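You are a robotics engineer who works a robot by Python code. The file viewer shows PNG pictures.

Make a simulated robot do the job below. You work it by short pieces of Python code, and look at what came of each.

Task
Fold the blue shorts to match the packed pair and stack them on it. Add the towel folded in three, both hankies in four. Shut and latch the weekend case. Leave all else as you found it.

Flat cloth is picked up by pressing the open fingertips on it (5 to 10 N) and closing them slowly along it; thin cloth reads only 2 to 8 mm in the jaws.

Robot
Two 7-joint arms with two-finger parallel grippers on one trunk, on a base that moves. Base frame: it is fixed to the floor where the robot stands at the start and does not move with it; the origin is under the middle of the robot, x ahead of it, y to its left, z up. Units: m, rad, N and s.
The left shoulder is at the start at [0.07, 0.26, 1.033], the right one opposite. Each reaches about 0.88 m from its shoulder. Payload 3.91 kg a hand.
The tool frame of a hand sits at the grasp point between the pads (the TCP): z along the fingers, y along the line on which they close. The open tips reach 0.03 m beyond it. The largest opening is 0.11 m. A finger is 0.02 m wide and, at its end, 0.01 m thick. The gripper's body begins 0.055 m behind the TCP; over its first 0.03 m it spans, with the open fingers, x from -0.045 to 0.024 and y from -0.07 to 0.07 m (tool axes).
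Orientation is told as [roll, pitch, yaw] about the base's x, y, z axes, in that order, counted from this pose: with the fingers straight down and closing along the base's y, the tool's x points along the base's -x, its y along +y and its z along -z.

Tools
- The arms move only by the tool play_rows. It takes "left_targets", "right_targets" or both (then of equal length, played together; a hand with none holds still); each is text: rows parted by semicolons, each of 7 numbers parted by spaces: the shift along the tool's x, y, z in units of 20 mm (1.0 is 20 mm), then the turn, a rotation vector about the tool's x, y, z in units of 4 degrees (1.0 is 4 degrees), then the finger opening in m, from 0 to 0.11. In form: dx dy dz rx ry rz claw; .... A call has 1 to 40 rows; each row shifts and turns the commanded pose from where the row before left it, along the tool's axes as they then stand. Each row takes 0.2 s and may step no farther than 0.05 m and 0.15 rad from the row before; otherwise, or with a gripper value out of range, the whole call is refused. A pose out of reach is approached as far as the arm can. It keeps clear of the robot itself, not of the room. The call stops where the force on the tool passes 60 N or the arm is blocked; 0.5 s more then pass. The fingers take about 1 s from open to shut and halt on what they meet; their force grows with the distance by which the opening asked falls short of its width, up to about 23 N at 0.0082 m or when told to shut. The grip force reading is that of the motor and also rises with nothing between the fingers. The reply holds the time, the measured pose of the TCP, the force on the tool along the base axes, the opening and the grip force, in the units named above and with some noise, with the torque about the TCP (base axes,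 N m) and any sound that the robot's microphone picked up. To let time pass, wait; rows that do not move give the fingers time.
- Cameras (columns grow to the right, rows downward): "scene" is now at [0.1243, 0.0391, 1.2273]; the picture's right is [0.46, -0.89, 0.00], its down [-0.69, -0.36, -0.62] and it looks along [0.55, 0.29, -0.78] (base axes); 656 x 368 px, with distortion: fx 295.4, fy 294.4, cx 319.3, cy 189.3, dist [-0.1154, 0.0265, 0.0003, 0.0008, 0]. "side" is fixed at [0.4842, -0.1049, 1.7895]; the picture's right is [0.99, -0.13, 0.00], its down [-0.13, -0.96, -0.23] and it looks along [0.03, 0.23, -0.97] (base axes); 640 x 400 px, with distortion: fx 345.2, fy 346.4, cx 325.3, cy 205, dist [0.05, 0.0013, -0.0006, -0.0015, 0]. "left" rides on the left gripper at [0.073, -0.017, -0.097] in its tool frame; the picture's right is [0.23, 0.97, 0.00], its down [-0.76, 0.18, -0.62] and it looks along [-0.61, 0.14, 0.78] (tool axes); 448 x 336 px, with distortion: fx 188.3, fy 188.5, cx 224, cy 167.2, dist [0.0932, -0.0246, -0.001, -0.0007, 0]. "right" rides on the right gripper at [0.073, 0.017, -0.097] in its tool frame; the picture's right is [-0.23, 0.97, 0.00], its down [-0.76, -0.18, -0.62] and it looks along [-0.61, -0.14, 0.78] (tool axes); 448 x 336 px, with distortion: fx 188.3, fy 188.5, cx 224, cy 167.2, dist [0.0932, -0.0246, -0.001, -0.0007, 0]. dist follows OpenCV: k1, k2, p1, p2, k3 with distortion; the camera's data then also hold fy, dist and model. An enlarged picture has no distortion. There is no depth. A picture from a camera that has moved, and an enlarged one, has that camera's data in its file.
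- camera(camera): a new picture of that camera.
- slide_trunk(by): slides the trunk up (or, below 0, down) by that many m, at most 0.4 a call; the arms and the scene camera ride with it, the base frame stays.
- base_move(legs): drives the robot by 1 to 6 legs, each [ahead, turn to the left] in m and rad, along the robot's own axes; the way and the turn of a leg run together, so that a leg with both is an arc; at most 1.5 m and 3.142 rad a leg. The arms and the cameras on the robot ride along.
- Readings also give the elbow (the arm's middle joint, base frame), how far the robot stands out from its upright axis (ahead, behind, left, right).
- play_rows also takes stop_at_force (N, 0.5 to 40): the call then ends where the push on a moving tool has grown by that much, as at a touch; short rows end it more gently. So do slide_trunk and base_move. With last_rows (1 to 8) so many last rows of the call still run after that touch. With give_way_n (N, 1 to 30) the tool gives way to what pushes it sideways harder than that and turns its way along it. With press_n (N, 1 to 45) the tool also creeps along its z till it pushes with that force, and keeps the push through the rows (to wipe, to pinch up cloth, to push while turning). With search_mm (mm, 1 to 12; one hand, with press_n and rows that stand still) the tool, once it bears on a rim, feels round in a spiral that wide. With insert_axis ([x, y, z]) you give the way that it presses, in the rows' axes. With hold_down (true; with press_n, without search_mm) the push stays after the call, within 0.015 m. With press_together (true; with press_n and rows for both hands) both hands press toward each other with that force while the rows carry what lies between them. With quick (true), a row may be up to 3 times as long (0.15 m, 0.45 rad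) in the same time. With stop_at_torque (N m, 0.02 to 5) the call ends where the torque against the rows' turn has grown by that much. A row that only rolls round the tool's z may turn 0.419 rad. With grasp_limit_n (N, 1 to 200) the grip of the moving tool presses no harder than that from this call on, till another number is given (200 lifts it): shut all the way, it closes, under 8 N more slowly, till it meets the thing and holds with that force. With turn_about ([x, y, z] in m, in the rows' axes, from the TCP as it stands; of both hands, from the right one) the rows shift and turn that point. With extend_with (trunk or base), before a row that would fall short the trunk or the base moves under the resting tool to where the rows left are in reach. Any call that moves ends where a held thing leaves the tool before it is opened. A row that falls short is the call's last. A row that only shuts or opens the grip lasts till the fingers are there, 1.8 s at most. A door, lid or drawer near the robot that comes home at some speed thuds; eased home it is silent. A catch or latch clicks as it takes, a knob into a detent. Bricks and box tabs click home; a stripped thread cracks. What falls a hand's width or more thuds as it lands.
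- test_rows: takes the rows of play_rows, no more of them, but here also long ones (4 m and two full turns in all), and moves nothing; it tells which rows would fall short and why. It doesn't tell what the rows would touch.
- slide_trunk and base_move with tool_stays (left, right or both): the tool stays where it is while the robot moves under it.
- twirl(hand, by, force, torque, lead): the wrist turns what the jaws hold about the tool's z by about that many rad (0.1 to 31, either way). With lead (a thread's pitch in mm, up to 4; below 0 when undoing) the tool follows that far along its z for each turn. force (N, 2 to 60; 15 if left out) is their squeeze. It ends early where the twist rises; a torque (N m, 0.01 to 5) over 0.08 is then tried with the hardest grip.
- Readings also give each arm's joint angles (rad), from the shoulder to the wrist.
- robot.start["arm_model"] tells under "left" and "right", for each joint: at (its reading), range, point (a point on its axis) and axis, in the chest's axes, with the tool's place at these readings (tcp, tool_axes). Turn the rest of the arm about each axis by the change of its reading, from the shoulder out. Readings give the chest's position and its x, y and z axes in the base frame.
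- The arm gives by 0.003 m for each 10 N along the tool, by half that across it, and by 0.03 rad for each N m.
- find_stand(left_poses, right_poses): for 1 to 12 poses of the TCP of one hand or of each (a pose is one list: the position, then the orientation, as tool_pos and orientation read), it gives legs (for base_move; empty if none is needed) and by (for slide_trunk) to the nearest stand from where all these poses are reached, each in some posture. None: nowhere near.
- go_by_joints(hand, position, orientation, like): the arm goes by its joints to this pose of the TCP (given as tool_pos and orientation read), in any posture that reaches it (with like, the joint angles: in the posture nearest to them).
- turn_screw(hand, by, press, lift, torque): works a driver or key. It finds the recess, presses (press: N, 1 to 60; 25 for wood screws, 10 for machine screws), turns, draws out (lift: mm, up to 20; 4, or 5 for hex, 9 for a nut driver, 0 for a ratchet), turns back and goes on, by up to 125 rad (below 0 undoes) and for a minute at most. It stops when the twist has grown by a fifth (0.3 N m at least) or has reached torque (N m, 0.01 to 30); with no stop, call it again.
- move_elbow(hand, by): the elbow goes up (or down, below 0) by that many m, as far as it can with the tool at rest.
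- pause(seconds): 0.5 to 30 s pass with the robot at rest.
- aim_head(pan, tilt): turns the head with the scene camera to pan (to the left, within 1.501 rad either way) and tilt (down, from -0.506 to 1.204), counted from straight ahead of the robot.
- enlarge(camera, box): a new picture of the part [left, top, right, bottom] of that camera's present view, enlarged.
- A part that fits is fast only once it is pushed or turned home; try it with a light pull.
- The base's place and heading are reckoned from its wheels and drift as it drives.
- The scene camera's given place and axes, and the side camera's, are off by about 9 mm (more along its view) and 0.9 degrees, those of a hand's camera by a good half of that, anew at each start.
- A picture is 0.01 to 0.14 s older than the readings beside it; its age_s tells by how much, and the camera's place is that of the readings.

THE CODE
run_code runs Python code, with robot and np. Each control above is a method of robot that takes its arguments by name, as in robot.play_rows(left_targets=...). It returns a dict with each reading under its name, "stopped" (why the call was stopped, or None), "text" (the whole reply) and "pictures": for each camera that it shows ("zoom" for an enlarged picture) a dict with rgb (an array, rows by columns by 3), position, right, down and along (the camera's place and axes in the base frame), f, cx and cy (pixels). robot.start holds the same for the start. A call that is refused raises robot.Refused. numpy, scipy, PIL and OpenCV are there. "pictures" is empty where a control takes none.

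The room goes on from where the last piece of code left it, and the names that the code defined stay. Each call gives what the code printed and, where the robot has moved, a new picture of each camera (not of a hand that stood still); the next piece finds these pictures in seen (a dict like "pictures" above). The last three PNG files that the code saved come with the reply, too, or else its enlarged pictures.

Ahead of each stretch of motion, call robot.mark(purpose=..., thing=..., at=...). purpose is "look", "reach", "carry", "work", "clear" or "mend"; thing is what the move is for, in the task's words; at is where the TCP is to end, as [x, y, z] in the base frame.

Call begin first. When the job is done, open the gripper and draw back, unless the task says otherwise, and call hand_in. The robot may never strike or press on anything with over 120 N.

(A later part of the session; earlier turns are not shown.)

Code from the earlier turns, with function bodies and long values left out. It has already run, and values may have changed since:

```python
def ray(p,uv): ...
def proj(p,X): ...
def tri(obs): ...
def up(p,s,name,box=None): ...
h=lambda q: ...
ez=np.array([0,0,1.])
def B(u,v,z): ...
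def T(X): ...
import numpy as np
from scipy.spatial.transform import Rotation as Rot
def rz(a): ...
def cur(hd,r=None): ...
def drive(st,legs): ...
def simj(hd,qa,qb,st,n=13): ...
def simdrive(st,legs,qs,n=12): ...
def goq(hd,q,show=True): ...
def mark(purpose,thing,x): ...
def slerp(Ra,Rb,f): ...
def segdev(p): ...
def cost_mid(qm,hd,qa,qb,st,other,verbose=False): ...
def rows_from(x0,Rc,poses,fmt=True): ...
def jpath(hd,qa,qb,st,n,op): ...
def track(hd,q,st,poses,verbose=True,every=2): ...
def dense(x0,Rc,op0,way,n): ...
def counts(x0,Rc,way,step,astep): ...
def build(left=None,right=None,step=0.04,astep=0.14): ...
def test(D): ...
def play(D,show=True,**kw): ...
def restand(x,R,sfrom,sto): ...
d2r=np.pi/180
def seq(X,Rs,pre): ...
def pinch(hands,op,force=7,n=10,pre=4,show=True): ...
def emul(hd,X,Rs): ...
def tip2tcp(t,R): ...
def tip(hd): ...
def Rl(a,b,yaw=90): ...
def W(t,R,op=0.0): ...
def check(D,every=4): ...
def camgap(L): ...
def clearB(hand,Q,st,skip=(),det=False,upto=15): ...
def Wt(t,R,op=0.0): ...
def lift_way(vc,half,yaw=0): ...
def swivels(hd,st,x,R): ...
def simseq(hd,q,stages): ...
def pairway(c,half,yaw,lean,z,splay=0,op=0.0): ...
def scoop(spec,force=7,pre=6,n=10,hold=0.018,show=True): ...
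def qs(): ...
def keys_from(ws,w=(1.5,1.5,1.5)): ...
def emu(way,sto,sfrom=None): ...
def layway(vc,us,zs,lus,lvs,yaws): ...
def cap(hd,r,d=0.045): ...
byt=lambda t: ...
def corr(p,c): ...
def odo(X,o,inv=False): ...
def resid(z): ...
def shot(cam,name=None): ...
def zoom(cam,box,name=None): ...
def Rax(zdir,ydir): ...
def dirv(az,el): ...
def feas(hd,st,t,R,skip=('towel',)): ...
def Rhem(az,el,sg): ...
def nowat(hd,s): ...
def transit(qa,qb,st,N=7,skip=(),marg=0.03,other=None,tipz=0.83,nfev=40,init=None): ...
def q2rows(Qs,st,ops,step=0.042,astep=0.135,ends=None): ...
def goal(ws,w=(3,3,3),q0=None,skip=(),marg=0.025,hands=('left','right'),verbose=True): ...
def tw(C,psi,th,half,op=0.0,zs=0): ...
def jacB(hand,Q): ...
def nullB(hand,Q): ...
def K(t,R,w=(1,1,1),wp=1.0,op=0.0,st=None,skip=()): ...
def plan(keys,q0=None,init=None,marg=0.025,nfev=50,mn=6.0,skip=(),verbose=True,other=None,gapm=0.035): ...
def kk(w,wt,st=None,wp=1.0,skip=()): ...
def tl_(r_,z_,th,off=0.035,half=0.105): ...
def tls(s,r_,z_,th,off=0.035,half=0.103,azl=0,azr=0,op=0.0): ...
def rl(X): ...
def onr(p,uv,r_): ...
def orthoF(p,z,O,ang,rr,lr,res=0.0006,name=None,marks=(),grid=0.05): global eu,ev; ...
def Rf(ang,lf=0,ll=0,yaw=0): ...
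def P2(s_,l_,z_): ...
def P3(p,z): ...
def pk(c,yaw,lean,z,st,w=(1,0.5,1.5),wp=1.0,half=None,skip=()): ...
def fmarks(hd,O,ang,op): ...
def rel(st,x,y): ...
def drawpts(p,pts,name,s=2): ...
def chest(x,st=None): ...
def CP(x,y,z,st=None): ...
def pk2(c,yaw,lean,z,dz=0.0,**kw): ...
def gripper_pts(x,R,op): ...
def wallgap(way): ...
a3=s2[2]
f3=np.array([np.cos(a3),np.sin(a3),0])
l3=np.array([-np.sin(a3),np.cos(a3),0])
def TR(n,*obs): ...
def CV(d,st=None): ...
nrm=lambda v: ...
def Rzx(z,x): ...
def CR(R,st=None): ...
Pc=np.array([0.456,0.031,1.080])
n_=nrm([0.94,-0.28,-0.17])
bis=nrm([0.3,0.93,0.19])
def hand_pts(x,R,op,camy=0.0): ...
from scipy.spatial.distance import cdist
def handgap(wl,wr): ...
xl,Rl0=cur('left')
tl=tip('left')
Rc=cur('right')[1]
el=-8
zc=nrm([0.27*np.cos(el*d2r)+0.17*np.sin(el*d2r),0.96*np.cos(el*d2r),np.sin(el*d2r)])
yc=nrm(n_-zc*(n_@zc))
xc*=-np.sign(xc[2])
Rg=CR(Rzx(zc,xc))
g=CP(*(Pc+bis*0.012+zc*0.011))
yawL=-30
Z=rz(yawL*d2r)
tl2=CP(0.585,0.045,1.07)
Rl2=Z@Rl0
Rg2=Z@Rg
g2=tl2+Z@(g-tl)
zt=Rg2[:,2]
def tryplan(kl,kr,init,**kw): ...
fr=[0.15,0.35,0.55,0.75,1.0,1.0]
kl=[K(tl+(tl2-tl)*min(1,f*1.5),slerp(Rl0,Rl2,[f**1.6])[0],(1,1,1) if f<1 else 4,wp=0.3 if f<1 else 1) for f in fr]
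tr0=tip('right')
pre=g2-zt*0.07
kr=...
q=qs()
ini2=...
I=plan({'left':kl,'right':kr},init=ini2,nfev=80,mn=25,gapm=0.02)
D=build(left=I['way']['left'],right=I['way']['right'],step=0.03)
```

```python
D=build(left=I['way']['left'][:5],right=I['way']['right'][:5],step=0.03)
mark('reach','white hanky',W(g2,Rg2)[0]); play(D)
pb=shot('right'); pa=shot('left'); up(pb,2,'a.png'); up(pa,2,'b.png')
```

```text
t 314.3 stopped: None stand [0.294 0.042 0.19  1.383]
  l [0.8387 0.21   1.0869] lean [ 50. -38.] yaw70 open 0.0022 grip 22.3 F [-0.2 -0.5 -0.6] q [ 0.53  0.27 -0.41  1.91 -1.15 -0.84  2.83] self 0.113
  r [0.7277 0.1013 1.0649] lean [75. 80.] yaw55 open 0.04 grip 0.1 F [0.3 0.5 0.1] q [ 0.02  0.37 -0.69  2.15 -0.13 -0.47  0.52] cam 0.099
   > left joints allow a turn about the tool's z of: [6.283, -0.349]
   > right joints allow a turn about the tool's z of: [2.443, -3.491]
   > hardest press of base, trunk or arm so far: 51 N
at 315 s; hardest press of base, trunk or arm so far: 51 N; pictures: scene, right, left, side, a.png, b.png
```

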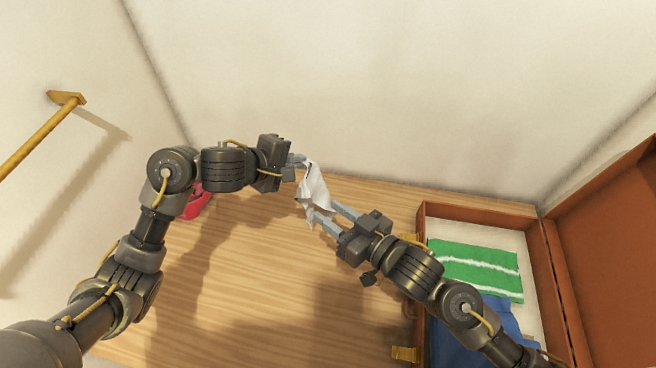

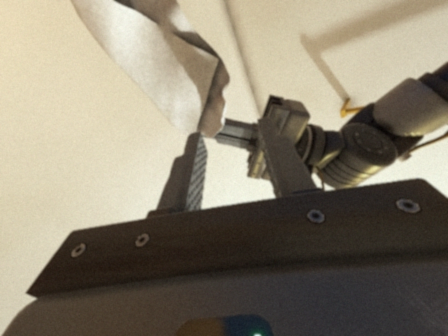

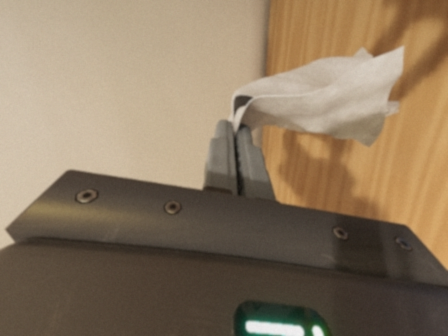

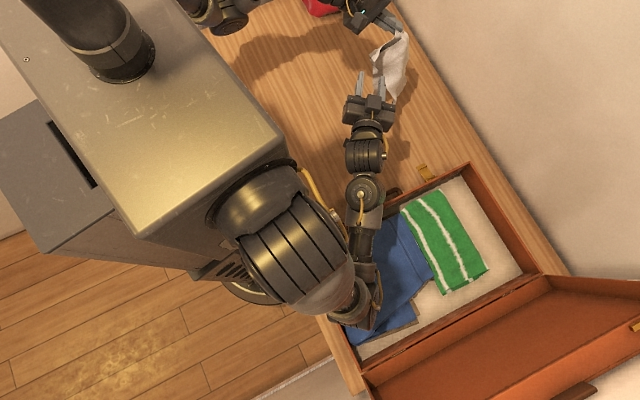

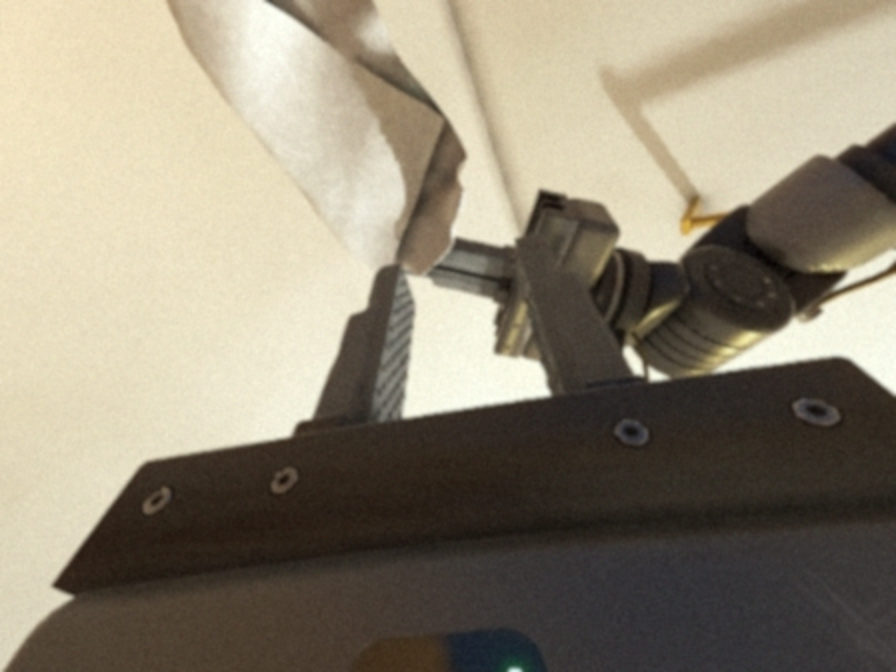

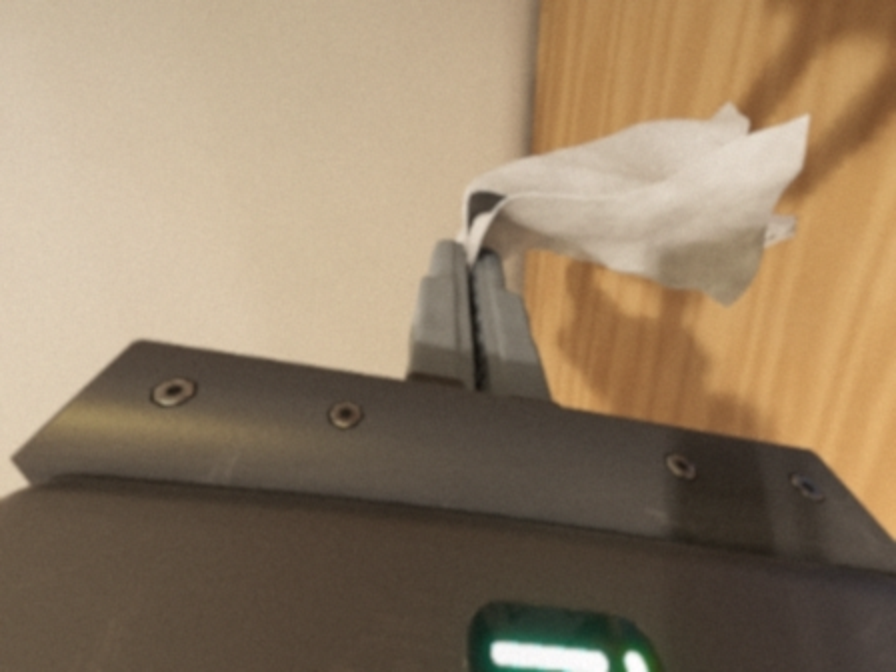

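```python
z5=zoom('left',(300,30,420,170)); up(z5,2,'a.png'); z6=zoom('right',(130,0,270,150)); up(z6,2,'b.png'); zw2=zoom('scene',(280,150,360,235),'c.png')
```

```text
at 316 s; hardest press of base, trunk or arm so far: 51 N; pictures: a.png, b.png, c.png
```

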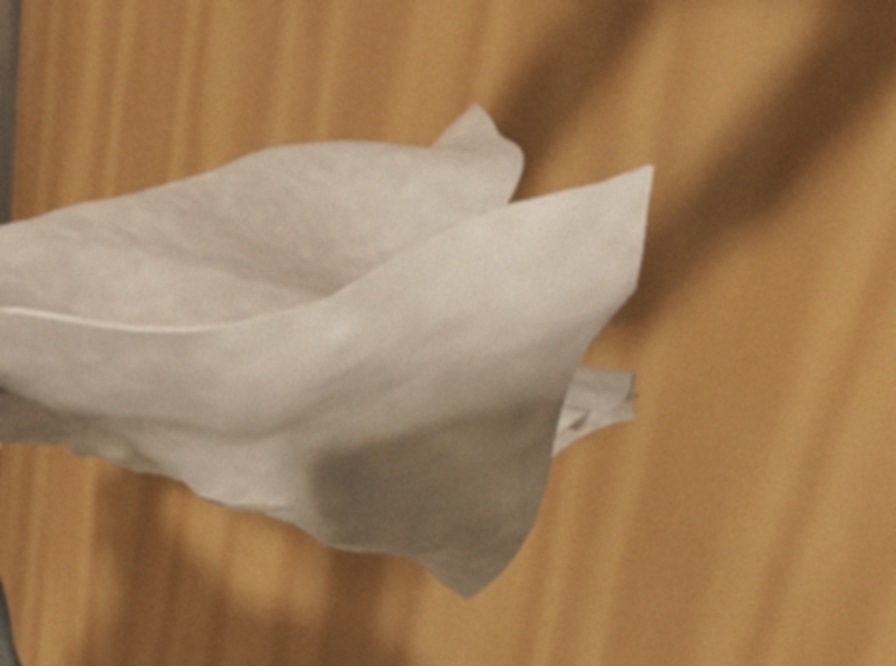

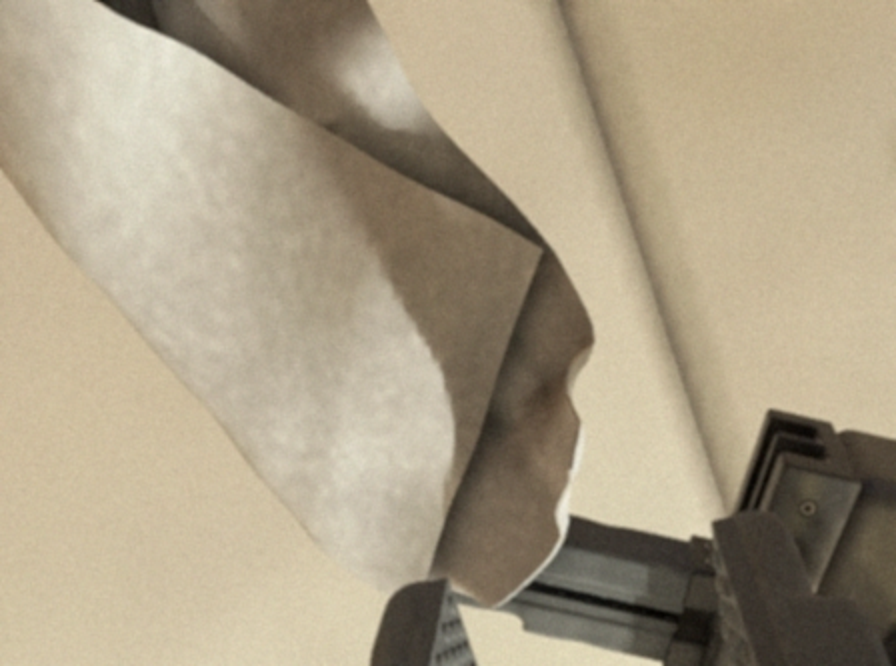

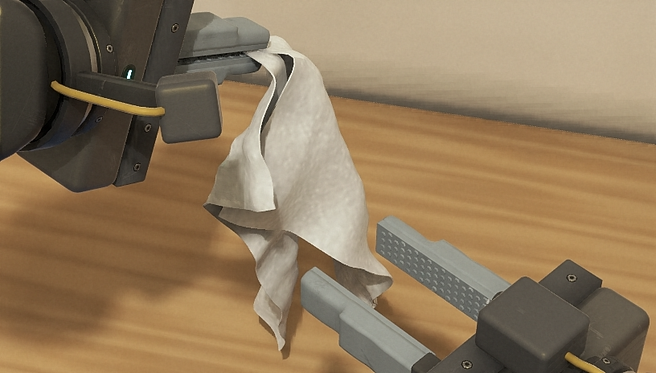

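```python
def TT(n,hd,*obs):
    X,e=tri(list(obs)); x,R=cur(hd); c=R.T@(T(X)-tip(hd)); print(n,'tool',c.round(4),'chest',chest(T(X)).round(3),np.round(e,4)); return T(X)
Pw=TT('P','right',(z5,h((653,165))),(zw2,(275,209)),(z6,h((500,606))))
TT('P2','right',(z5,h((653,165))),(z6,h((500,606))))
TT('Pside','right',(z5,h((637,289))),(zw2,(254,212)),(z6,h((562,545))))
TT('Pfold','right',(z5,h((467,597))),(zw2,(204,205)),(z6,h((594,343))))
TT('Q','right',(zw2,(218,218)),(z6,h((542,248))))
x,R=cur('right'); print(R.T@(g2-tip('right')))
```

```text
P tool [-0.0093 -0.0046  0.041 ] chest [0.492 0.023 1.063] [0.0093 0.0099 0.0186]
P2 tool [-0.0131 -0.0087  0.0414] chest [0.496 0.02  1.066] [0.0138 0.0138]
Pside tool [-0.0068  0.0044  0.0506] chest [0.492 0.036 1.06 ] [0.0054 0.0081 0.012 ]
Pfold tool [0.0166 0.0091 0.091 ] chest [0.511 0.068 1.032] [0.0027 0.0035 0.0014]
Q tool [0.0369 0.001  0.0915] chest [0.513 0.063 1.011] [0.0006 0.0006]
[-0.0006  0.0003  0.0707]
at 316 s; hardest press of base, trunk or arm so far: 51 N; pictures: none, as the robot has not moved
```

```python
Pw=TT('P','right',(z5,h((653,165))),(zw2,(275,209)))
Ps=TT('Pside','right',(z5,h((637,289))),(zw2,(254,212)))
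Pe=TT('Pedge','right',(z5,h((500,208))),(zw2,(270,175)))
print(np.ravel(proj(z6,B(*Pw)))*2,np.ravel(proj(z6,B(*Ps)))*2)
```

```text
P tool [ 0.0014 -0.0009  0.0473] chest [0.491 0.03  1.052] [0.0005 0.0005]
Pside tool [0.0064 0.0038 0.0569] chest [0.494 0.04  1.046] [0.0011 0.0011]
Pedge tool [-0.0168 -0.0015  0.0523] chest [0.499 0.033 1.069] [0.0005 0.0005]
[567.5813 479.0636] [583.6982 434.3921]
at 316 s; hardest press of base, trunk or arm so far: 51 N; pictures: none, as the robot has not moved
```

```python
x,R=cur('right'); xg=x+R@np.array([-0.005,0.001,0.069])
D=build(right=[(xg,R,0.032)],step=0.02); D['right']+=[(xg,R,0.0)]*2
print(handgap((cur('left')[0],cur('left')[1],0.0),(xg,R,0.04)))
play(D)
pb=shot('right'); up(pb,2,'a.png'); zw2=zoom('scene',(280,150,360,235),'c.png')
```

```text
0.025112188388095005
t 318.2 stopped: None stand [0.293 0.042 0.19  1.383]
  l [0.8377 0.2104 1.0867] lean [ 50. -38.] yaw70 open 0.0022 grip 23.1 F [-1.9 -0.1 -1. ] q [ 0.53  0.27 -0.41  1.91 -1.15 -0.84  2.83] self 0.113
  r [0.7659 0.1581 1.06  ] lean [75. 80.] yaw55 open 0.0018 grip 23.1 F [1.3 0.2 0.3] q [ 0.14  0.23 -0.72  1.96 -0.13 -0.46  0.48] self 0.086
   > right joints allow a turn about the tool's z of: [2.618, -3.665]
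   > hardest press of base, trunk or arm so far: 51 N
at 319 s; hardest press of base, trunk or arm so far: 51 N; pictures: scene, right, side, a.png, c.png
```

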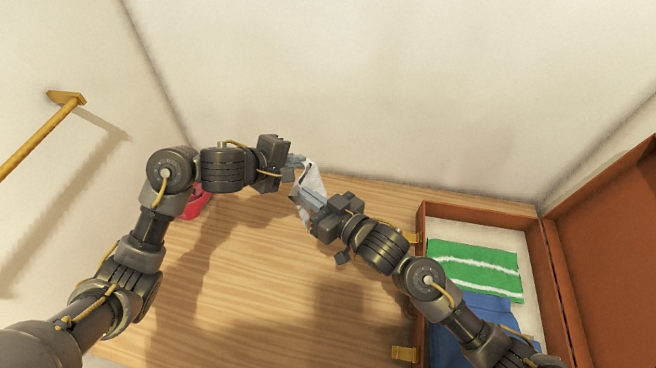

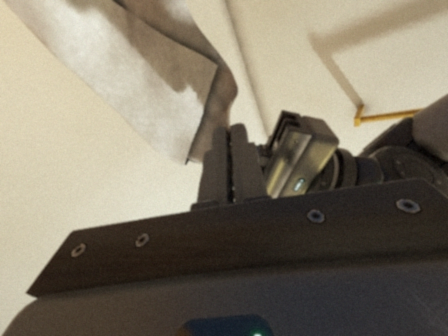

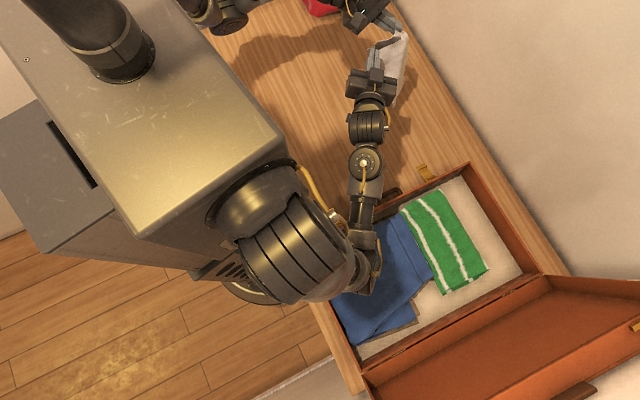

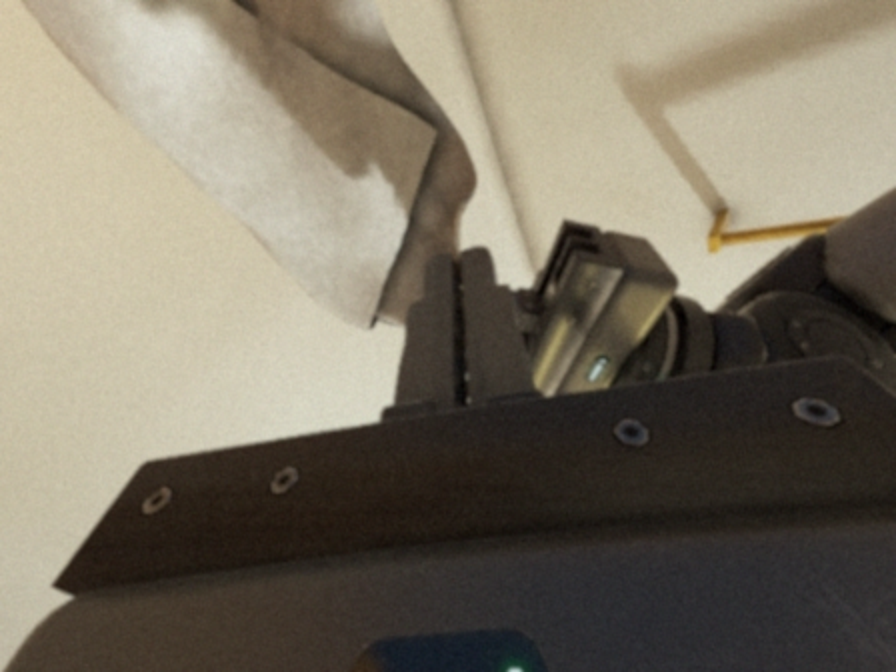

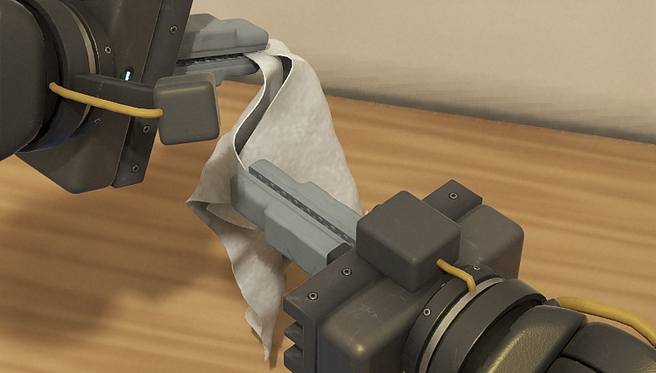

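```python
tl,tr=tip('left'),tip('right'); Rl0,Rr0=cur('left')[1],cur('right')[1]
RRe=Rf(a3+0.3,50,0,90); tre=CP(0.58,-0.04,1.15)
RLe=CR(Rzx([0.75,-0.6,-0.25],[0,0,-1])); tle=CP(0.46,0.19,1.0)
print(np.degrees(Rot.from_matrix(Rr0.T@RRe).as_rotvec()),np.degrees(Rot.from_matrix(Rl0.T@RLe).as_rotvec()))
fr=[0.2,0.4,0.6,0.8,1.0]
tl1=tl-Rl0[:,2]*0.035+l3*0.02
kl=[K(tl1,Rl0,3,op=0.04)]+[K(tl1+(tle-tl1)*f+l3*0.04*np.sin(np.pi*f),slerp(Rl0,RLe,[f])[0],1,wp=0.5,op=0.04) for f in fr]
kr=[K(tr-l3*0.005,Rr0,3)]+[K(tr+(tre-tr)*f-l3*0.02*np.sin(np.pi*f),slerp(Rr0,RRe,[f])[0],1,wp=0.5) for f in fr]
I=plan({'left':kl,'right':kr},nfev=80,mn=20,gapm=0.03)
D=build(left=I['way']['left'],right=I['way']['right'],step=0.03); check(D,2)
```

```text
[ -0.0007  44.4859 -83.8346] [ 13.2779 -19.4007  93.9613]
cost 0.159
l 0 [0.831 0.232 1.089] az -33 el -31 dev [ 4. -0.  2.] q [ 0.46  0.37 -0.33  2.06 -1.17 -0.75  2.86] rail 0.143 self0.130 cam0.128 gap0.077
l 1 [0.802 0.272 1.072] az -28 el -29 dev [ 3. -2.  0.] q [ 0.29  0.45 -0.26  2.15 -1.01 -0.74  2.4 ] rail 0.133 self0.140 cam0.125 gap0.106
l 2 [0.775 0.303 1.054] az -26 el -27 dev [ 1. -1.  0.] q [ 0.11  0.5  -0.17  2.18 -0.86 -0.66  1.91] rail 0.130 self0.150 cam0.118 gap0.175
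l 3 [0.75  0.319 1.036] az -25 el -23 dev [ 0. -0. -0.] q [-0.05  0.51 -0.1   2.18 -0.72 -0.54  1.41] rail 0.142 self0.153 cam0.111 gap0.205
l 4 [0.729 0.322 1.018] az -26 el -19 dev [ 0.  1. -0.] q [-0.17  0.5  -0.07  2.15 -0.62 -0.39  0.94] rail 0.163 self0.151 cam0.107 gap0.234
l 5 [0.709 0.315 1.   ] az -29 el -17 dev [ 1.  2. -1.] q [-0.25  0.5  -0.08  2.11 -0.56 -0.25  0.55] wallL 0.167 self0.152 cam0.107 gap0.265
r 0 [0.783 0.178 1.056] az  56 el  -9 dev [-0.  0. -0.] q [ 0.14  0.24 -0.71  1.97 -0.14 -0.47  0.5 ] case 0.124 self0.089 cam0.098 gap0.077
r 1 [0.802 0.157 1.075] az  57 el -17 dev [-1.  0.  0.] q [ 0.31  0.35 -0.73  2.06 -0.33 -0.69  0.52] case 0.151 self0.112 cam0.088 gap0.106
r 2 [0.821 0.136 1.093] az  54 el -25 dev [ 0. -1. -0.] q [ 0.5   0.42 -0.77  2.12 -0.56 -0.88  0.57] lid 0.150 self0.134 cam0.079 gap0.175
r 3 [0.839 0.122 1.112] az  48 el -29 dev [ 4. -3. -0.] q [ 0.66  0.44 -0.83  2.15 -0.76 -1.02  0.57] lid 0.152 self0.147 cam0.071 gap0.205
r 4 [0.855 0.115 1.131] az  40 el -29 dev [ 8. -5. -0.] q [ 0.78  0.43 -0.89  2.15 -0.89 -1.15  0.47] lid 0.163 self0.153 cam0.061 gap0.234
r 5 [0.87  0.112 1.15 ] az  34 el -27 dev [13. -5.  1.] q [ 0.88  0.41 -0.97  2.15 -0.96 -1.27  0.32] lid 0.177 self0.157 cam0.049 gap0.265
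17 every row is in reach
l 0 [0.823 0.228 1.096] e0.000 [ 0.5   0.32 -0.37  1.99 -1.17 -0.8   2.85] elb [0.49 0.45 1.08] self 0.121 cam 0.128
l 2 [0.799 0.259 1.099] e0.000 [ 0.41  0.4  -0.31  2.09 -1.13 -0.76  2.72] elb [0.45 0.48 1.07] cam 0.128 self 0.133
l 4 [0.779 0.284 1.086] e0.000 [ 0.29  0.45 -0.26  2.15 -1.01 -0.74  2.4 ] elb [0.41 0.49 1.06] cam 0.125 rail 0.133
l 6 [0.76  0.304 1.073] e0.000 [ 0.17  0.49 -0.2   2.18 -0.91 -0.7   2.07] elb [0.37 0.5  1.06] cam 0.121 rail 0.130
l 8 [0.742 0.32  1.061] e0.000 [ 0.06  0.5  -0.15  2.19 -0.8  -0.63  1.73] elb [0.33 0.49 1.05] cam 0.115 rail 0.134
l 10 [0.726 0.331 1.048] e0.000 [-0.05  0.51 -0.11  2.18 -0.72 -0.54  1.41] elb [0.29 0.49 1.05] cam 0.111 rail 0.142
l 12 [0.711 0.333 1.034] e0.000 [-0.13  0.5  -0.08  2.16 -0.64 -0.44  1.09] elb [0.27 0.48 1.05] cam 0.107 self 0.151
l 14 [0.697 0.332 1.021] e0.000 [-0.2   0.5  -0.07  2.14 -0.59 -0.34  0.81] elb [0.24 0.48 1.05] cam 0.106 self 0.151
l 16 [0.684 0.329 1.009] e0.000 [-0.25  0.5  -0.08  2.11 -0.56 -0.25  0.55] elb [0.23 0.48 1.05] cam 0.107 self 0.152
r 0 [0.766 0.156 1.06 ] e0.000 [ 0.14  0.24 -0.71  1.97 -0.14 -0.47  0.49] elb [ 0.5  -0.25  1.02] self 0.088 cam 0.098
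r 2 [0.774 0.146 1.068] e0.000 [ 0.19  0.28 -0.72  2.01 -0.2  -0.55  0.5 ] elb [ 0.52 -0.27  1.02] cam 0.095 self 0.097
r 4 [0.787 0.133 1.083] e0.000 [ 0.31  0.35 -0.73  2.06 -0.33 -0.69  0.52] elb [ 0.56 -0.28  1.04] cam 0.088 self 0.112
r 6 [0.799 0.12  1.098] e0.000 [ 0.43  0.4  -0.76  2.1  -0.47 -0.82  0.54] elb [ 0.6  -0.29  1.07] cam 0.082 self 0.126
r 8 [0.81  0.11  1.113] e0.000 [ 0.55  0.43 -0.79  2.13 -0.62 -0.93  0.56] elb [ 0.64 -0.3   1.09] cam 0.076 self 0.139
r 10 [0.821 0.102 1.127] e0.000 [ 0.66  0.44 -0.83  2.15 -0.76 -1.02  0.57] elb [ 0.67 -0.3   1.12] cam 0.071 self 0.147
r 12 [0.83  0.099 1.139] e0.000 [ 0.74  0.43 -0.87  2.15 -0.85 -1.11  0.51] elb [ 0.69 -0.29  1.14] cam 0.064 self 0.152
r 14 [0.839 0.097 1.151] e0.000 [ 0.82  0.42 -0.92  2.15 -0.93 -1.19  0.43] elb [ 0.7  -0.28  1.15] cam 0.057 self 0.154
r 16 [0.848 0.097 1.163] e0.000 [ 0.89  0.41 -0.97  2.15 -0.97 -1.27  0.33] elb [ 0.72 -0.27  1.17] cam 0.049 self 0.157
gap 0.060
at 320 s; hardest press of base, trunk or arm so far: 51 N; pictures: scene, side
```

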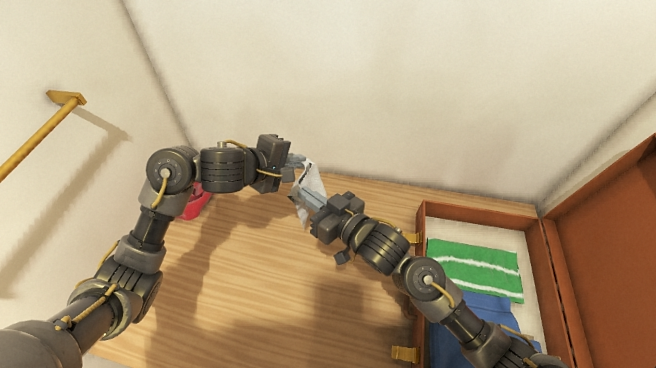

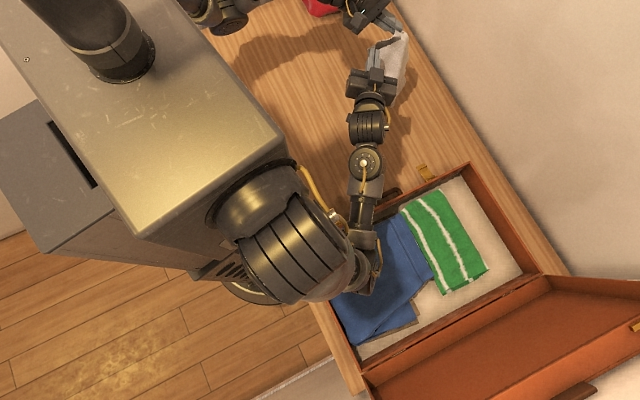

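```python
xl,xr=cur('left')[0],cur('right')[0]
D=build(left=[(xl,Rl0,0.03),(xl,Rl0,0.04)]+I['way']['left'],right=[(xr,Rr0,0.0)]*2+I['way']['right'],step=0.03)
mark('reach','white hanky',I['way']['left'][-1][0]); play(D)
pa=shot('left'); up(pa,2,'a.png'); zw2=zoom('scene',(260,110,420,260),'b.png'); zw=zoom('side',(330,20,500,170),'c.png')
```

```text
t 324.9 stopped: None stand [0.293 0.042 0.19  1.383]
  l [0.6848 0.329  1.0087] lean [ 71. -58.] yaw-28 open 0.0402 grip 0.0 F [-0.5 -0.5 -0.3] q [-0.25  0.49 -0.08  2.1  -0.56 -0.24  0.54] cam 0.108
  r [0.8487 0.097  1.1623] lean [59. 48.] yaw116 open 0.0018 grip 23.3 F [ 0.3  0.4 -0.3] q [ 0.88  0.41 -0.97  2.14 -0.94 -1.26  0.29] cam 0.048
   > left joints allow a turn about the tool's z of: [3.665, -2.443]
   > right joints allow a turn about the tool's z of: [3.665, -4.363]
   > hardest press of base, trunk or arm so far: 51 N
at 326 s; hardest press of base, trunk or arm so far: 51 N; pictures: scene, right, left, side, a.png, b.png, c.png
```

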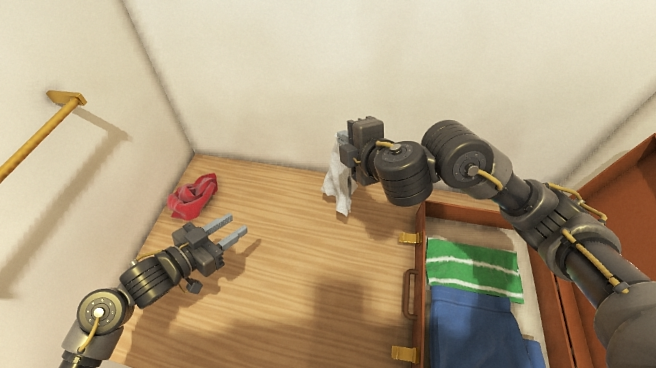

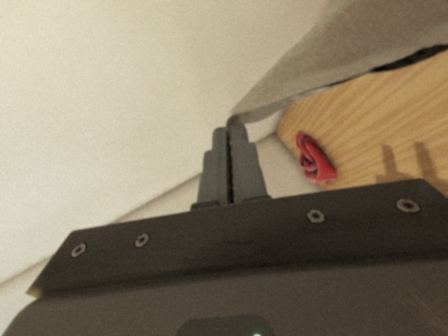

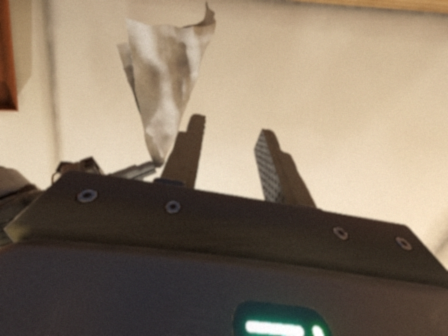

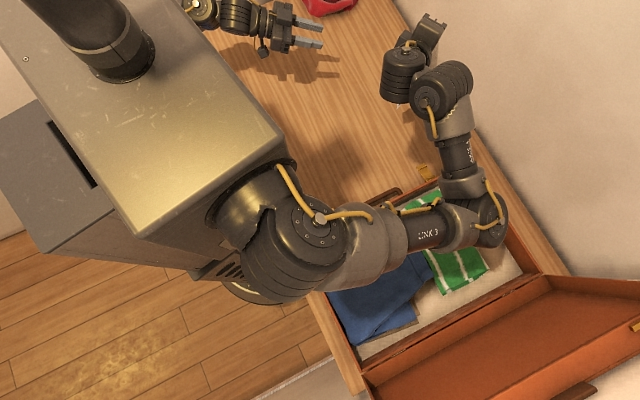

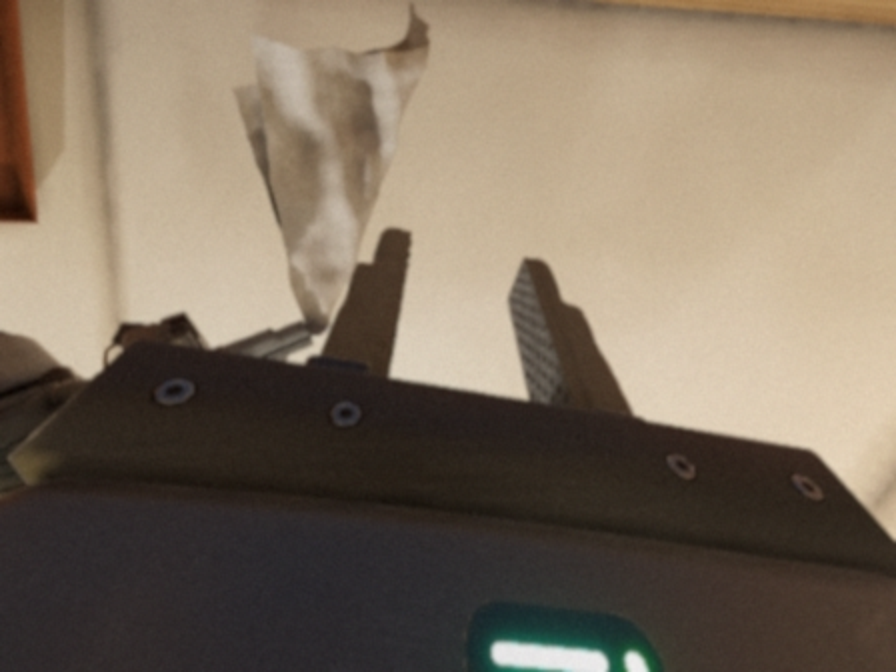

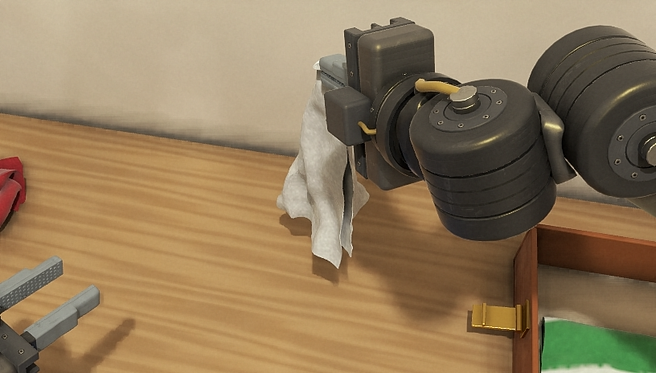

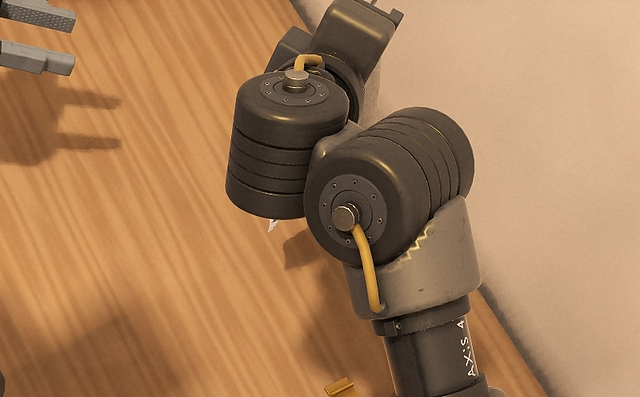

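```python
z5=zoom('left',(95,0,235,170)); up(z5,2,'a.png'); zw2=zoom('scene',(305,130,385,225),'b.png'); pb=shot('right'); up(pb,2,'c.png')
```

```text
at 327 s; hardest press of base, trunk or arm so far: 51 N; pictures: a.png, b.png, c.png
```

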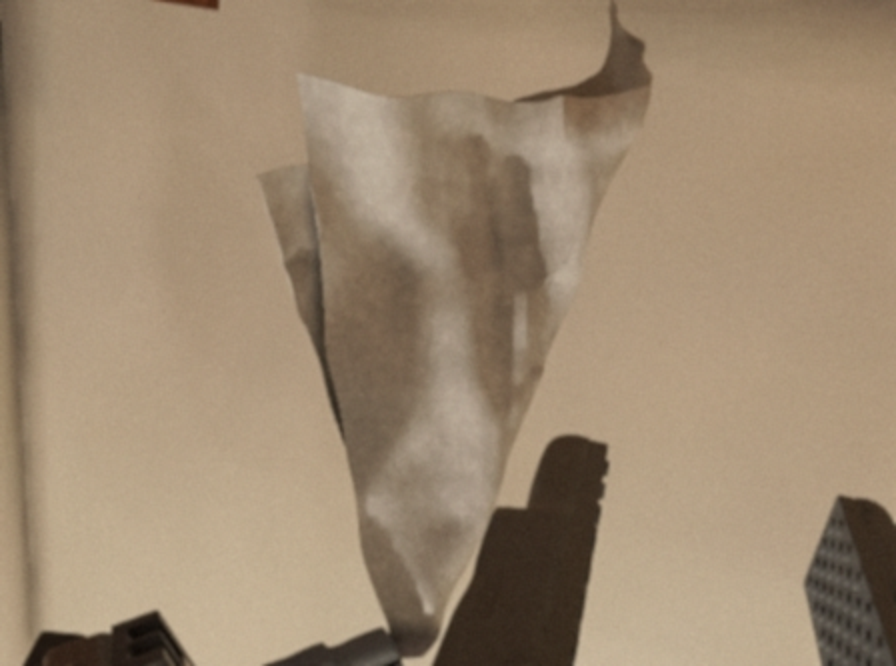

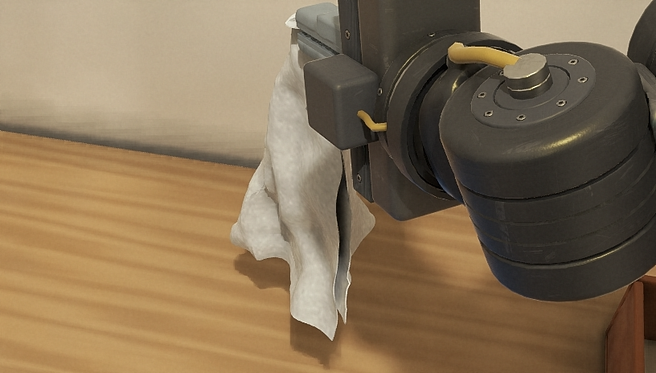

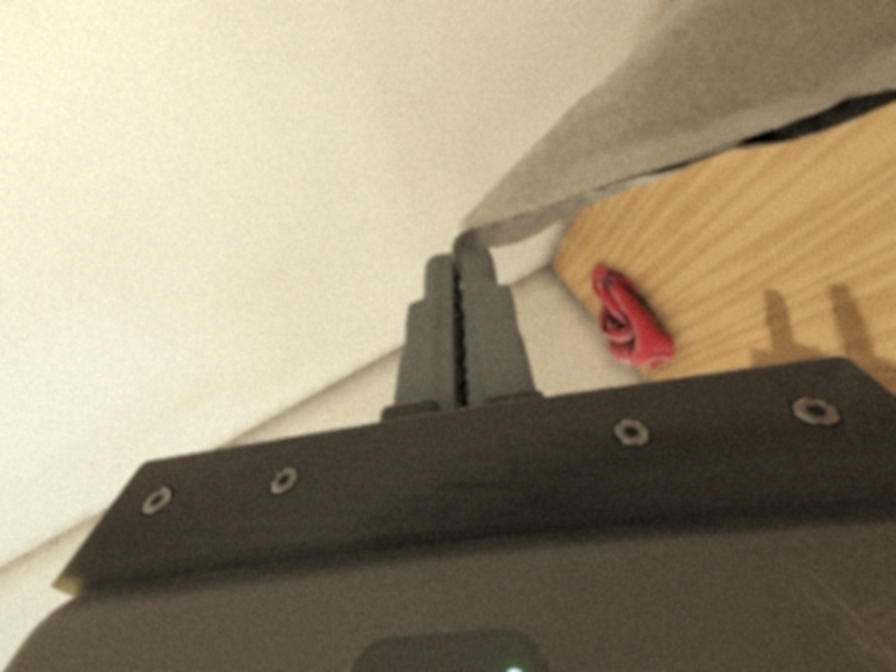

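```python
Qc=TR('Q',(zw2,(333,341)),(z5,h((300,73)))); C4=TR('C4',(zw2,(345,323)),(z5,h((258,177))))
def epi(pa_,uv,pb_,zr=(0.05,0.9),n=40):
    "points along the ray of uv in picture a, projected in picture b"
    o=np.array(pa_['position']); d=ray(pa_,uv); return [(o+d*t,np.ravel(proj(pb_,o+d*t))[:2]) for t in np.linspace(*zr,n)]
def match(pa_,uv,pb_,poly,n=''):
    "3-D point where the ray of uv (picture a) meets the polyline poly (picture b)"
    P=np.array(poly,float); S=np.vstack([P[i]+np.outer(np.linspace(0,1,50),P[i+1]-P[i]) for i in range(len(P)-1)])
    E=epi(pa_,uv,pb_,(0.03,1.3),2500); U=np.array([e[1] for e in E]); d=cdist(U,S).min(1); i=np.nanargmin(d); c=chest(T(E[i][0])); print(n,c.round(3),'%.1f px'%d[i]); return c
top=[(333,341),(337,310),(335,280),(338,240),(338,190),(343,160)]; bot=[(333,341),(320,327),(293,317),(289,300),(291,265)]
for uv in [(305,120),(312,200),(322,290)]: match(z5,h(uv),zw2,top,'to P')
for uv in [(340,85),(390,96),(450,91)]: match(z5,h(uv),zw2,bot,'side')
print(chest(tip('right')),chest(tip('left')))
```

```text
Q [ 0.524 -0.063  0.916] [0.0011 0.0011]
C4 [ 0.514 -0.068  0.953] [0.0002 0.0002]
to P [ 0.529 -0.065  0.93 ] 0.3 px
to P [ 0.533 -0.063  0.956] 0.2 px
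to P [ 0.539 -0.062  0.987] 0.3 px
side [ 0.535 -0.054  0.916] 0.3 px
side [ 0.545 -0.037  0.915] 0.2 px
side [ 0.57  -0.037  0.904] 0.3 px
[ 0.5806 -0.0399  1.1487] [0.461  0.1901 1.0002]
at 327 s; hardest press of base, trunk or arm so far: 51 N; pictures: none, as the robot has not moved
```

```python
tl,tr=tip('left'),tip('right'); Rl0,Rr0=cur('left')[1],cur('right')[1]
Z=rz(-40*d2r); tr2=CP(0.60,-0.005,1.16); Rr2=Z@Rr0
Qw=tr2+Z@(CP(*Qc)-tr); Rg=CR(Rzx(dirv(-3,-12),[0,0,-1])); zt=Rg[:,2]; g=Qw+zt*0.022+ez*0.010; pre=g-zt*0.06
print(dirv(-3,-12),chest(Qw))
fr=[0.25,0.5,0.75,1.0]
kl=[K(tl+(pre-tl)*f-f3*0.02*np.sin(np.pi*f),slerp(Rl0,Rg,[f])[0],1 if f<1 else 3,wp=0.5 if f<1 else 1,op=0.034) for f in fr]+[K(g,Rg,3,op=0.03)]
kr=[K(tr+(tr2-tr)*f,slerp(Rr0,Rr2,[f])[0],1 if f<1 else 3,wp=0.5) for f in fr]+[K(tr2,Rr2,3)]
I=plan({'left':kl,'right':kr},nfev=80,mn=20,gapm=0.03)
D=build(left=I['way']['left'],right=I['way']['right'],step=0.03); check(D,2)
```

```text
[ 0.9768 -0.0512 -0.2079] [0.5418 0.0132 0.9268]
cost 0.779
l 0 [0.715 0.272 0.986] az -21 el -20 dev [ 2.  5. -1.] q [-0.28  0.3  -0.15  2.15 -0.44 -0.5   0.39] table 0.167 self0.109 cam0.096 gap0.201
l 1 [0.729 0.23  0.973] az -12 el -45 dev [ 1. 31. -0.] q [-0.08  0.09 -0.3   2.21 -0.42 -1.3   0.42] table 0.208 self0.064 cam0.050 gap0.101
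l 2 [0.753 0.19  0.959] az  -9 el -42 dev [ 6. 29. -0.] q [ 0.1   0.2  -0.9   2.07  0.71 -1.17 -0.06] table 0.199 self0.079 cam0.049 gap0.079
l 3 [0.786 0.152 0.945] az   7 el -13 dev [ 1.  1. -0.] q [ 0.03  0.   -1.04  1.62  0.99 -0.27 -0.04] table 0.105 self0.036 cam0.104 gap0.136
l 4 [0.844 0.16  0.932] az   5 el -12 dev [3. 0. 0.] q [ 0.14  0.   -0.99  1.46  0.85 -0.28  0.11] table 0.092 self0.034 cam0.104 gap0.133
r 0 [0.874 0.121 1.151] az  27 el -25 dev [ 2. -3.  0.] q [ 1.    0.41 -1.22  2.12 -0.67 -1.41  0.33] lid 0.184 self0.163 cam0.039 gap0.201
r 1 [0.877 0.131 1.154] az  15 el -24 dev [ 3. -1.  1.] q [ 0.96  0.26 -1.2   2.04 -0.62 -1.68  0.31] lid 0.224 self0.141 cam0.018 gap0.101
r 2 [0.88  0.14  1.157] az  10 el -23 dev [ 3. -5.  2.] q [ 0.98  0.19 -1.23  1.97 -0.59 -1.78  0.4 ] wallB 0.226 self0.133 cam0.013 gap0.079
r 3 [0.885 0.15  1.159] az   4 el -23 dev [ 2. -9.  3.] q [ 0.99  0.12 -1.24  1.88 -0.55 -1.87  0.45] wallB 0.221 self0.125 cam0.009 gap0.136
r 4 [0.884 0.15  1.16 ] az   4 el -23 dev [  2. -10.   3.] q [ 0.99  0.12 -1.24  1.89 -0.55 -1.87  0.45] wallB 0.223 self0.125 cam0.009 gap0.133
16 every row is in reach
l 0 [0.687 0.305 1.003] e0.000 [-0.26  0.4  -0.11  2.13 -0.51 -0.38  0.48] elb [0.23 0.44 1.04] cam 0.102 self 0.132
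l 2 [0.694 0.27  0.996] e0.000 [-0.23  0.26 -0.19  2.19 -0.44 -0.7   0.41] elb [0.24 0.39 1.02] cam 0.086 self 0.101
l 4 [0.703 0.246 0.995] e0.000 [-0.13  0.17 -0.27  2.22 -0.46 -1.11  0.46] elb [0.28 0.36 1.01] cam 0.063 self 0.080
l 6 [0.72  0.214 0.986] e0.000 [ 0.09  0.3  -0.83  2.15  0.41 -1.24  0.17] elb [0.35 0.41 1.02] cam 0.047 self 0.100
l 8 [0.736 0.184 0.973] e0.000 [ 0.19  0.24 -1.13  2.01  0.96 -1.02 -0.05] elb [0.38 0.39 1.02] cam 0.060 self 0.085
l 10 [0.747 0.166 0.962] e0.000 [ 0.15  0.16 -1.19  1.84  1.08 -0.68 -0.05] elb [0.37 0.35 1.01] self 0.067 cam 0.082
l 12 [0.757 0.148 0.951] e0.000 [ 0.13  0.06 -1.23  1.6   1.15 -0.36  0.05] elb [0.37 0.31 1.01] self 0.045 cam 0.100
l 14 [0.796 0.154 0.943] e0.000 [ 0.21  0.06 -1.19  1.49  1.04 -0.37  0.16] elb [0.4  0.32 1.01] self 0.044 cam 0.100
l 15 [0.815 0.157 0.939] e0.000 [ 0.24  0.06 -1.18  1.44  0.99 -0.37  0.22] elb [0.41 0.32 1.02] self 0.044 cam 0.100
r 0 [0.849 0.103 1.163] e0.000 [ 0.92  0.41 -1.08  2.13 -0.78 -1.34  0.27] elb [ 0.72 -0.27  1.18] cam 0.042 self 0.159
r 2 [0.85  0.113 1.165] e0.000 [ 0.97  0.37 -1.19  2.1  -0.67 -1.49  0.31] elb [ 0.73 -0.25  1.19] cam 0.033 self 0.155
r 4 [0.85  0.12  1.166] e0.000 [ 0.95  0.29 -1.19  2.06 -0.65 -1.62  0.31] elb [ 0.73 -0.22  1.18] cam 0.023 self 0.144
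r 6 [0.852 0.13  1.168] e0.000 [ 0.97  0.22 -1.21  2.01 -0.62 -1.74  0.36] elb [ 0.73 -0.2   1.18] cam 0.016 self 0.136
r 8 [0.854 0.138 1.169] e0.000 [ 0.98  0.17 -1.23  1.95 -0.6  -1.8   0.41] elb [ 0.73 -0.18  1.18] cam 0.013 self 0.131
r 10 [0.856 0.143 1.17 ] e0.000 [ 0.98  0.15 -1.23  1.92 -0.59 -1.84  0.43] elb [ 0.73 -0.17  1.18] cam 0.011 self 0.127
r 12 [0.858 0.148 1.171] e0.000 [ 0.99  0.12 -1.23  1.88 -0.57 -1.87  0.45] elb [ 0.73 -0.15  1.18] cam 0.009 self 0.124
r 14 [0.856 0.148 1.172] e0.000 [ 0.99  0.12 -1.23  1.89 -0.57 -1.87  0.45] elb [ 0.73 -0.15  1.18] cam 0.009 self 0.124
r 15 [0.856 0.148 1.172] e0.000 [ 0.99  0.12 -1.23  1.89 -0.57 -1.87  0.45] elb [ 0.73 -0.15  1.18] cam 0.009 self 0.124
gap 0.079
at 327 s; hardest press of base, trunk or arm so far: 51 N; pictures: scene, side
```

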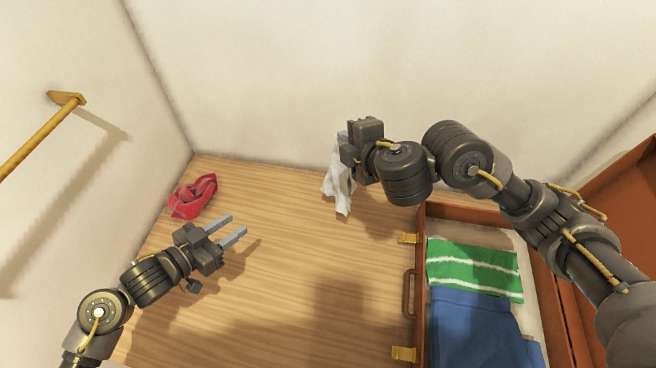

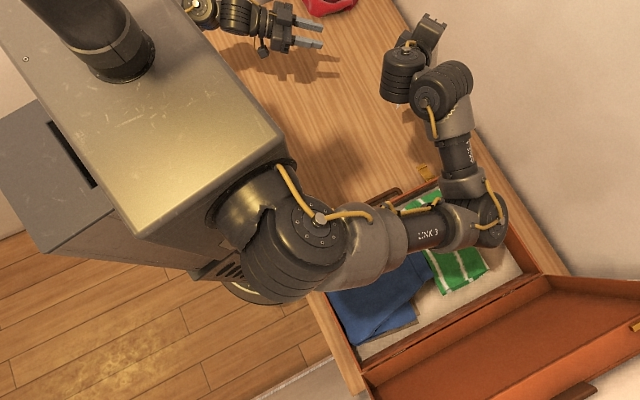

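```python
Z=rz(-30*d2r); tr2=CP(0.615,0.005,1.17); Rr2=Z@Rr0
Qw=tr2+Z@(CP(*Qc)-tr); Rg=CR(Rzx(dirv(-12,-18),[0,0,-1])); zt=Rg[:,2]; g=Qw+zt*0.022+ez*0.010+l3*0.005; pre=g-zt*0.06
print(chest(Qw))
kl=[K(tl+(pre-tl)*f,slerp(Rl0,Rg,[f])[0],3,wp=0.5 if f<1 else 1,op=0.034) for f in fr]+[K(g,Rg,3,op=0.03)]
kr=[K(tr+(tr2-tr)*f,slerp(Rr0,Rr2,[f])[0],1 if f<1 else 3,wp=0.5) for f in fr]+[K(tr2,Rr2,3)]
q=qs(); ini2={'left':q['left']+np.outer(np.array([.25,.5,.75,1,1]),np.array([0.05,0.15,-0.7,1.8,0.3,-0.4,0.2])-q['left']),'right':q['right']}
I=plan({'left':kl,'right':kr},init=ini2,nfev=80,mn=20,gapm=0.03)
D=build(left=I['way']['left'],right=I['way']['right'],step=0.03); check(D,2)
```

```text
[0.5545 0.0128 0.9368]
cost 0.869
l 0 [0.733 0.278 0.99 ] az -23 el -18 dev [ 1.  1. -1.] q [-0.22  0.33 -0.15  2.09 -0.46 -0.41  0.42] table 0.164 self0.116 cam0.100 gap0.203
l 1 [0.755 0.24  0.979] az -17 el -19 dev [ 2.  2. -1.] q [-0.22  0.14 -0.22  2.06 -0.3  -0.54  0.21] table 0.157 self0.075 cam0.092 gap0.148
l 2 [0.777 0.203 0.969] az -12 el -18 dev [ 4.  1. -1.] q [-0.22 -0.04 -0.28  1.97 -0.11 -0.52 -0.04] table 0.145 self0.035 cam0.091 gap0.122
l 3 [0.798 0.165 0.958] az -16 el -16 dev [14. -2.  1.] q [-0.17 -0.07 -0.32  1.84 -0.13 -0.43 -0.06] table 0.128 self0.029 cam0.096 gap0.125
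l 4 [0.855 0.164 0.94 ] az -16 el -16 dev [15. -2.  3.] q [-0.01 -0.09 -0.31  1.63 -0.14 -0.37 -0.05] table 0.109 self0.026 cam0.100 gap0.126
r 0 [0.877 0.125 1.154] az  28 el -25 dev [ 2. -1.  0.] q [ 0.93  0.36 -1.09  2.1  -0.8  -1.41  0.31] lid 0.196 self0.153 cam0.039 gap0.203
r 1 [0.884 0.137 1.159] az  19 el -25 dev [ 2. -0.  0.] q [ 0.9   0.24 -1.05  2.03 -0.78 -1.6   0.28] wallB 0.219 self0.134 cam0.024 gap0.148
r 2 [0.89  0.15  1.165] az  13 el -25 dev [ 2. -1.  1.] q [ 0.92  0.15 -1.06  1.94 -0.75 -1.72  0.3 ] wallB 0.214 self0.124 cam0.014 gap0.122
r 3 [0.897 0.163 1.169] az   7 el -24 dev [ 2. -3.  1.] q [ 0.96  0.09 -1.11  1.85 -0.72 -1.79  0.39] wallB 0.209 self0.120 cam0.011 gap0.125
r 4 [0.896 0.163 1.17 ] az   7 el -24 dev [ 2. -3.  1.] q [ 0.97  0.09 -1.11  1.85 -0.72 -1.8   0.39] wallB 0.209 self0.120 cam0.011 gap0.126
11 every row is in reach
l 0 [0.696 0.309 1.004] e0.000 [-0.23  0.41 -0.11  2.1  -0.52 -0.33  0.49] elb [0.24 0.45 1.04] cam 0.104 self 0.134
l 2 [0.717 0.269 0.994] e0.000 [-0.22  0.23 -0.18  2.08 -0.4  -0.49  0.32] elb [0.25 0.38 1.02] self 0.095 cam 0.096
l 4 [0.738 0.229 0.984] e0.000 [-0.22  0.04 -0.24  2.01 -0.22 -0.54  0.08] elb [0.26 0.31 1.01] self 0.053 cam 0.091
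l 6 [0.76  0.19  0.972] e0.000 [-0.2  -0.07 -0.29  1.9  -0.13 -0.48 -0.06] elb [0.28 0.27 1.01] self 0.029 cam 0.094
l 8 [0.79  0.172 0.961] e0.000 [-0.12 -0.09 -0.3   1.77 -0.15 -0.41 -0.07] elb [0.31 0.26 1.01] self 0.025 cam 0.097
l 10 [0.828 0.171 0.948] e0.000 [-0.02 -0.1  -0.29  1.63 -0.15 -0.37 -0.07] elb [0.35 0.27 1.01] self 0.023 cam 0.099
r 0 [0.851 0.105 1.165] e0.000 [ 0.89  0.39 -1.02  2.12 -0.87 -1.34  0.29] elb [ 0.72 -0.26  1.17] cam 0.043 self 0.154
r 2 [0.856 0.12  1.169] e0.000 [ 0.89  0.29 -1.03  2.07 -0.83 -1.51  0.3 ] elb [ 0.72 -0.23  1.16] cam 0.031 self 0.141
r 4 [0.861 0.136 1.175] e0.000 [ 0.9   0.19 -1.04  1.99 -0.8  -1.66  0.3 ] elb [ 0.72 -0.19  1.16] cam 0.019 self 0.127
r 6 [0.867 0.152 1.18 ] e0.000 [ 0.93  0.12 -1.07  1.9  -0.77 -1.76  0.36] elb [ 0.72 -0.16  1.17] cam 0.012 self 0.120
r 8 [0.869 0.159 1.182] e0.000 [ 0.96  0.08 -1.09  1.85 -0.75 -1.8   0.4 ] elb [ 0.72 -0.14  1.18] cam 0.011 self 0.119
r 10 [0.869 0.159 1.182] e0.000 [ 0.96  0.08 -1.09  1.85 -0.75 -1.8   0.41] elb [ 0.72 -0.14  1.18] cam 0.011 self 0.119
gap 0.121
at 327 s; hardest press of base, trunk or arm so far: 51 N; pictures: scene, side
```

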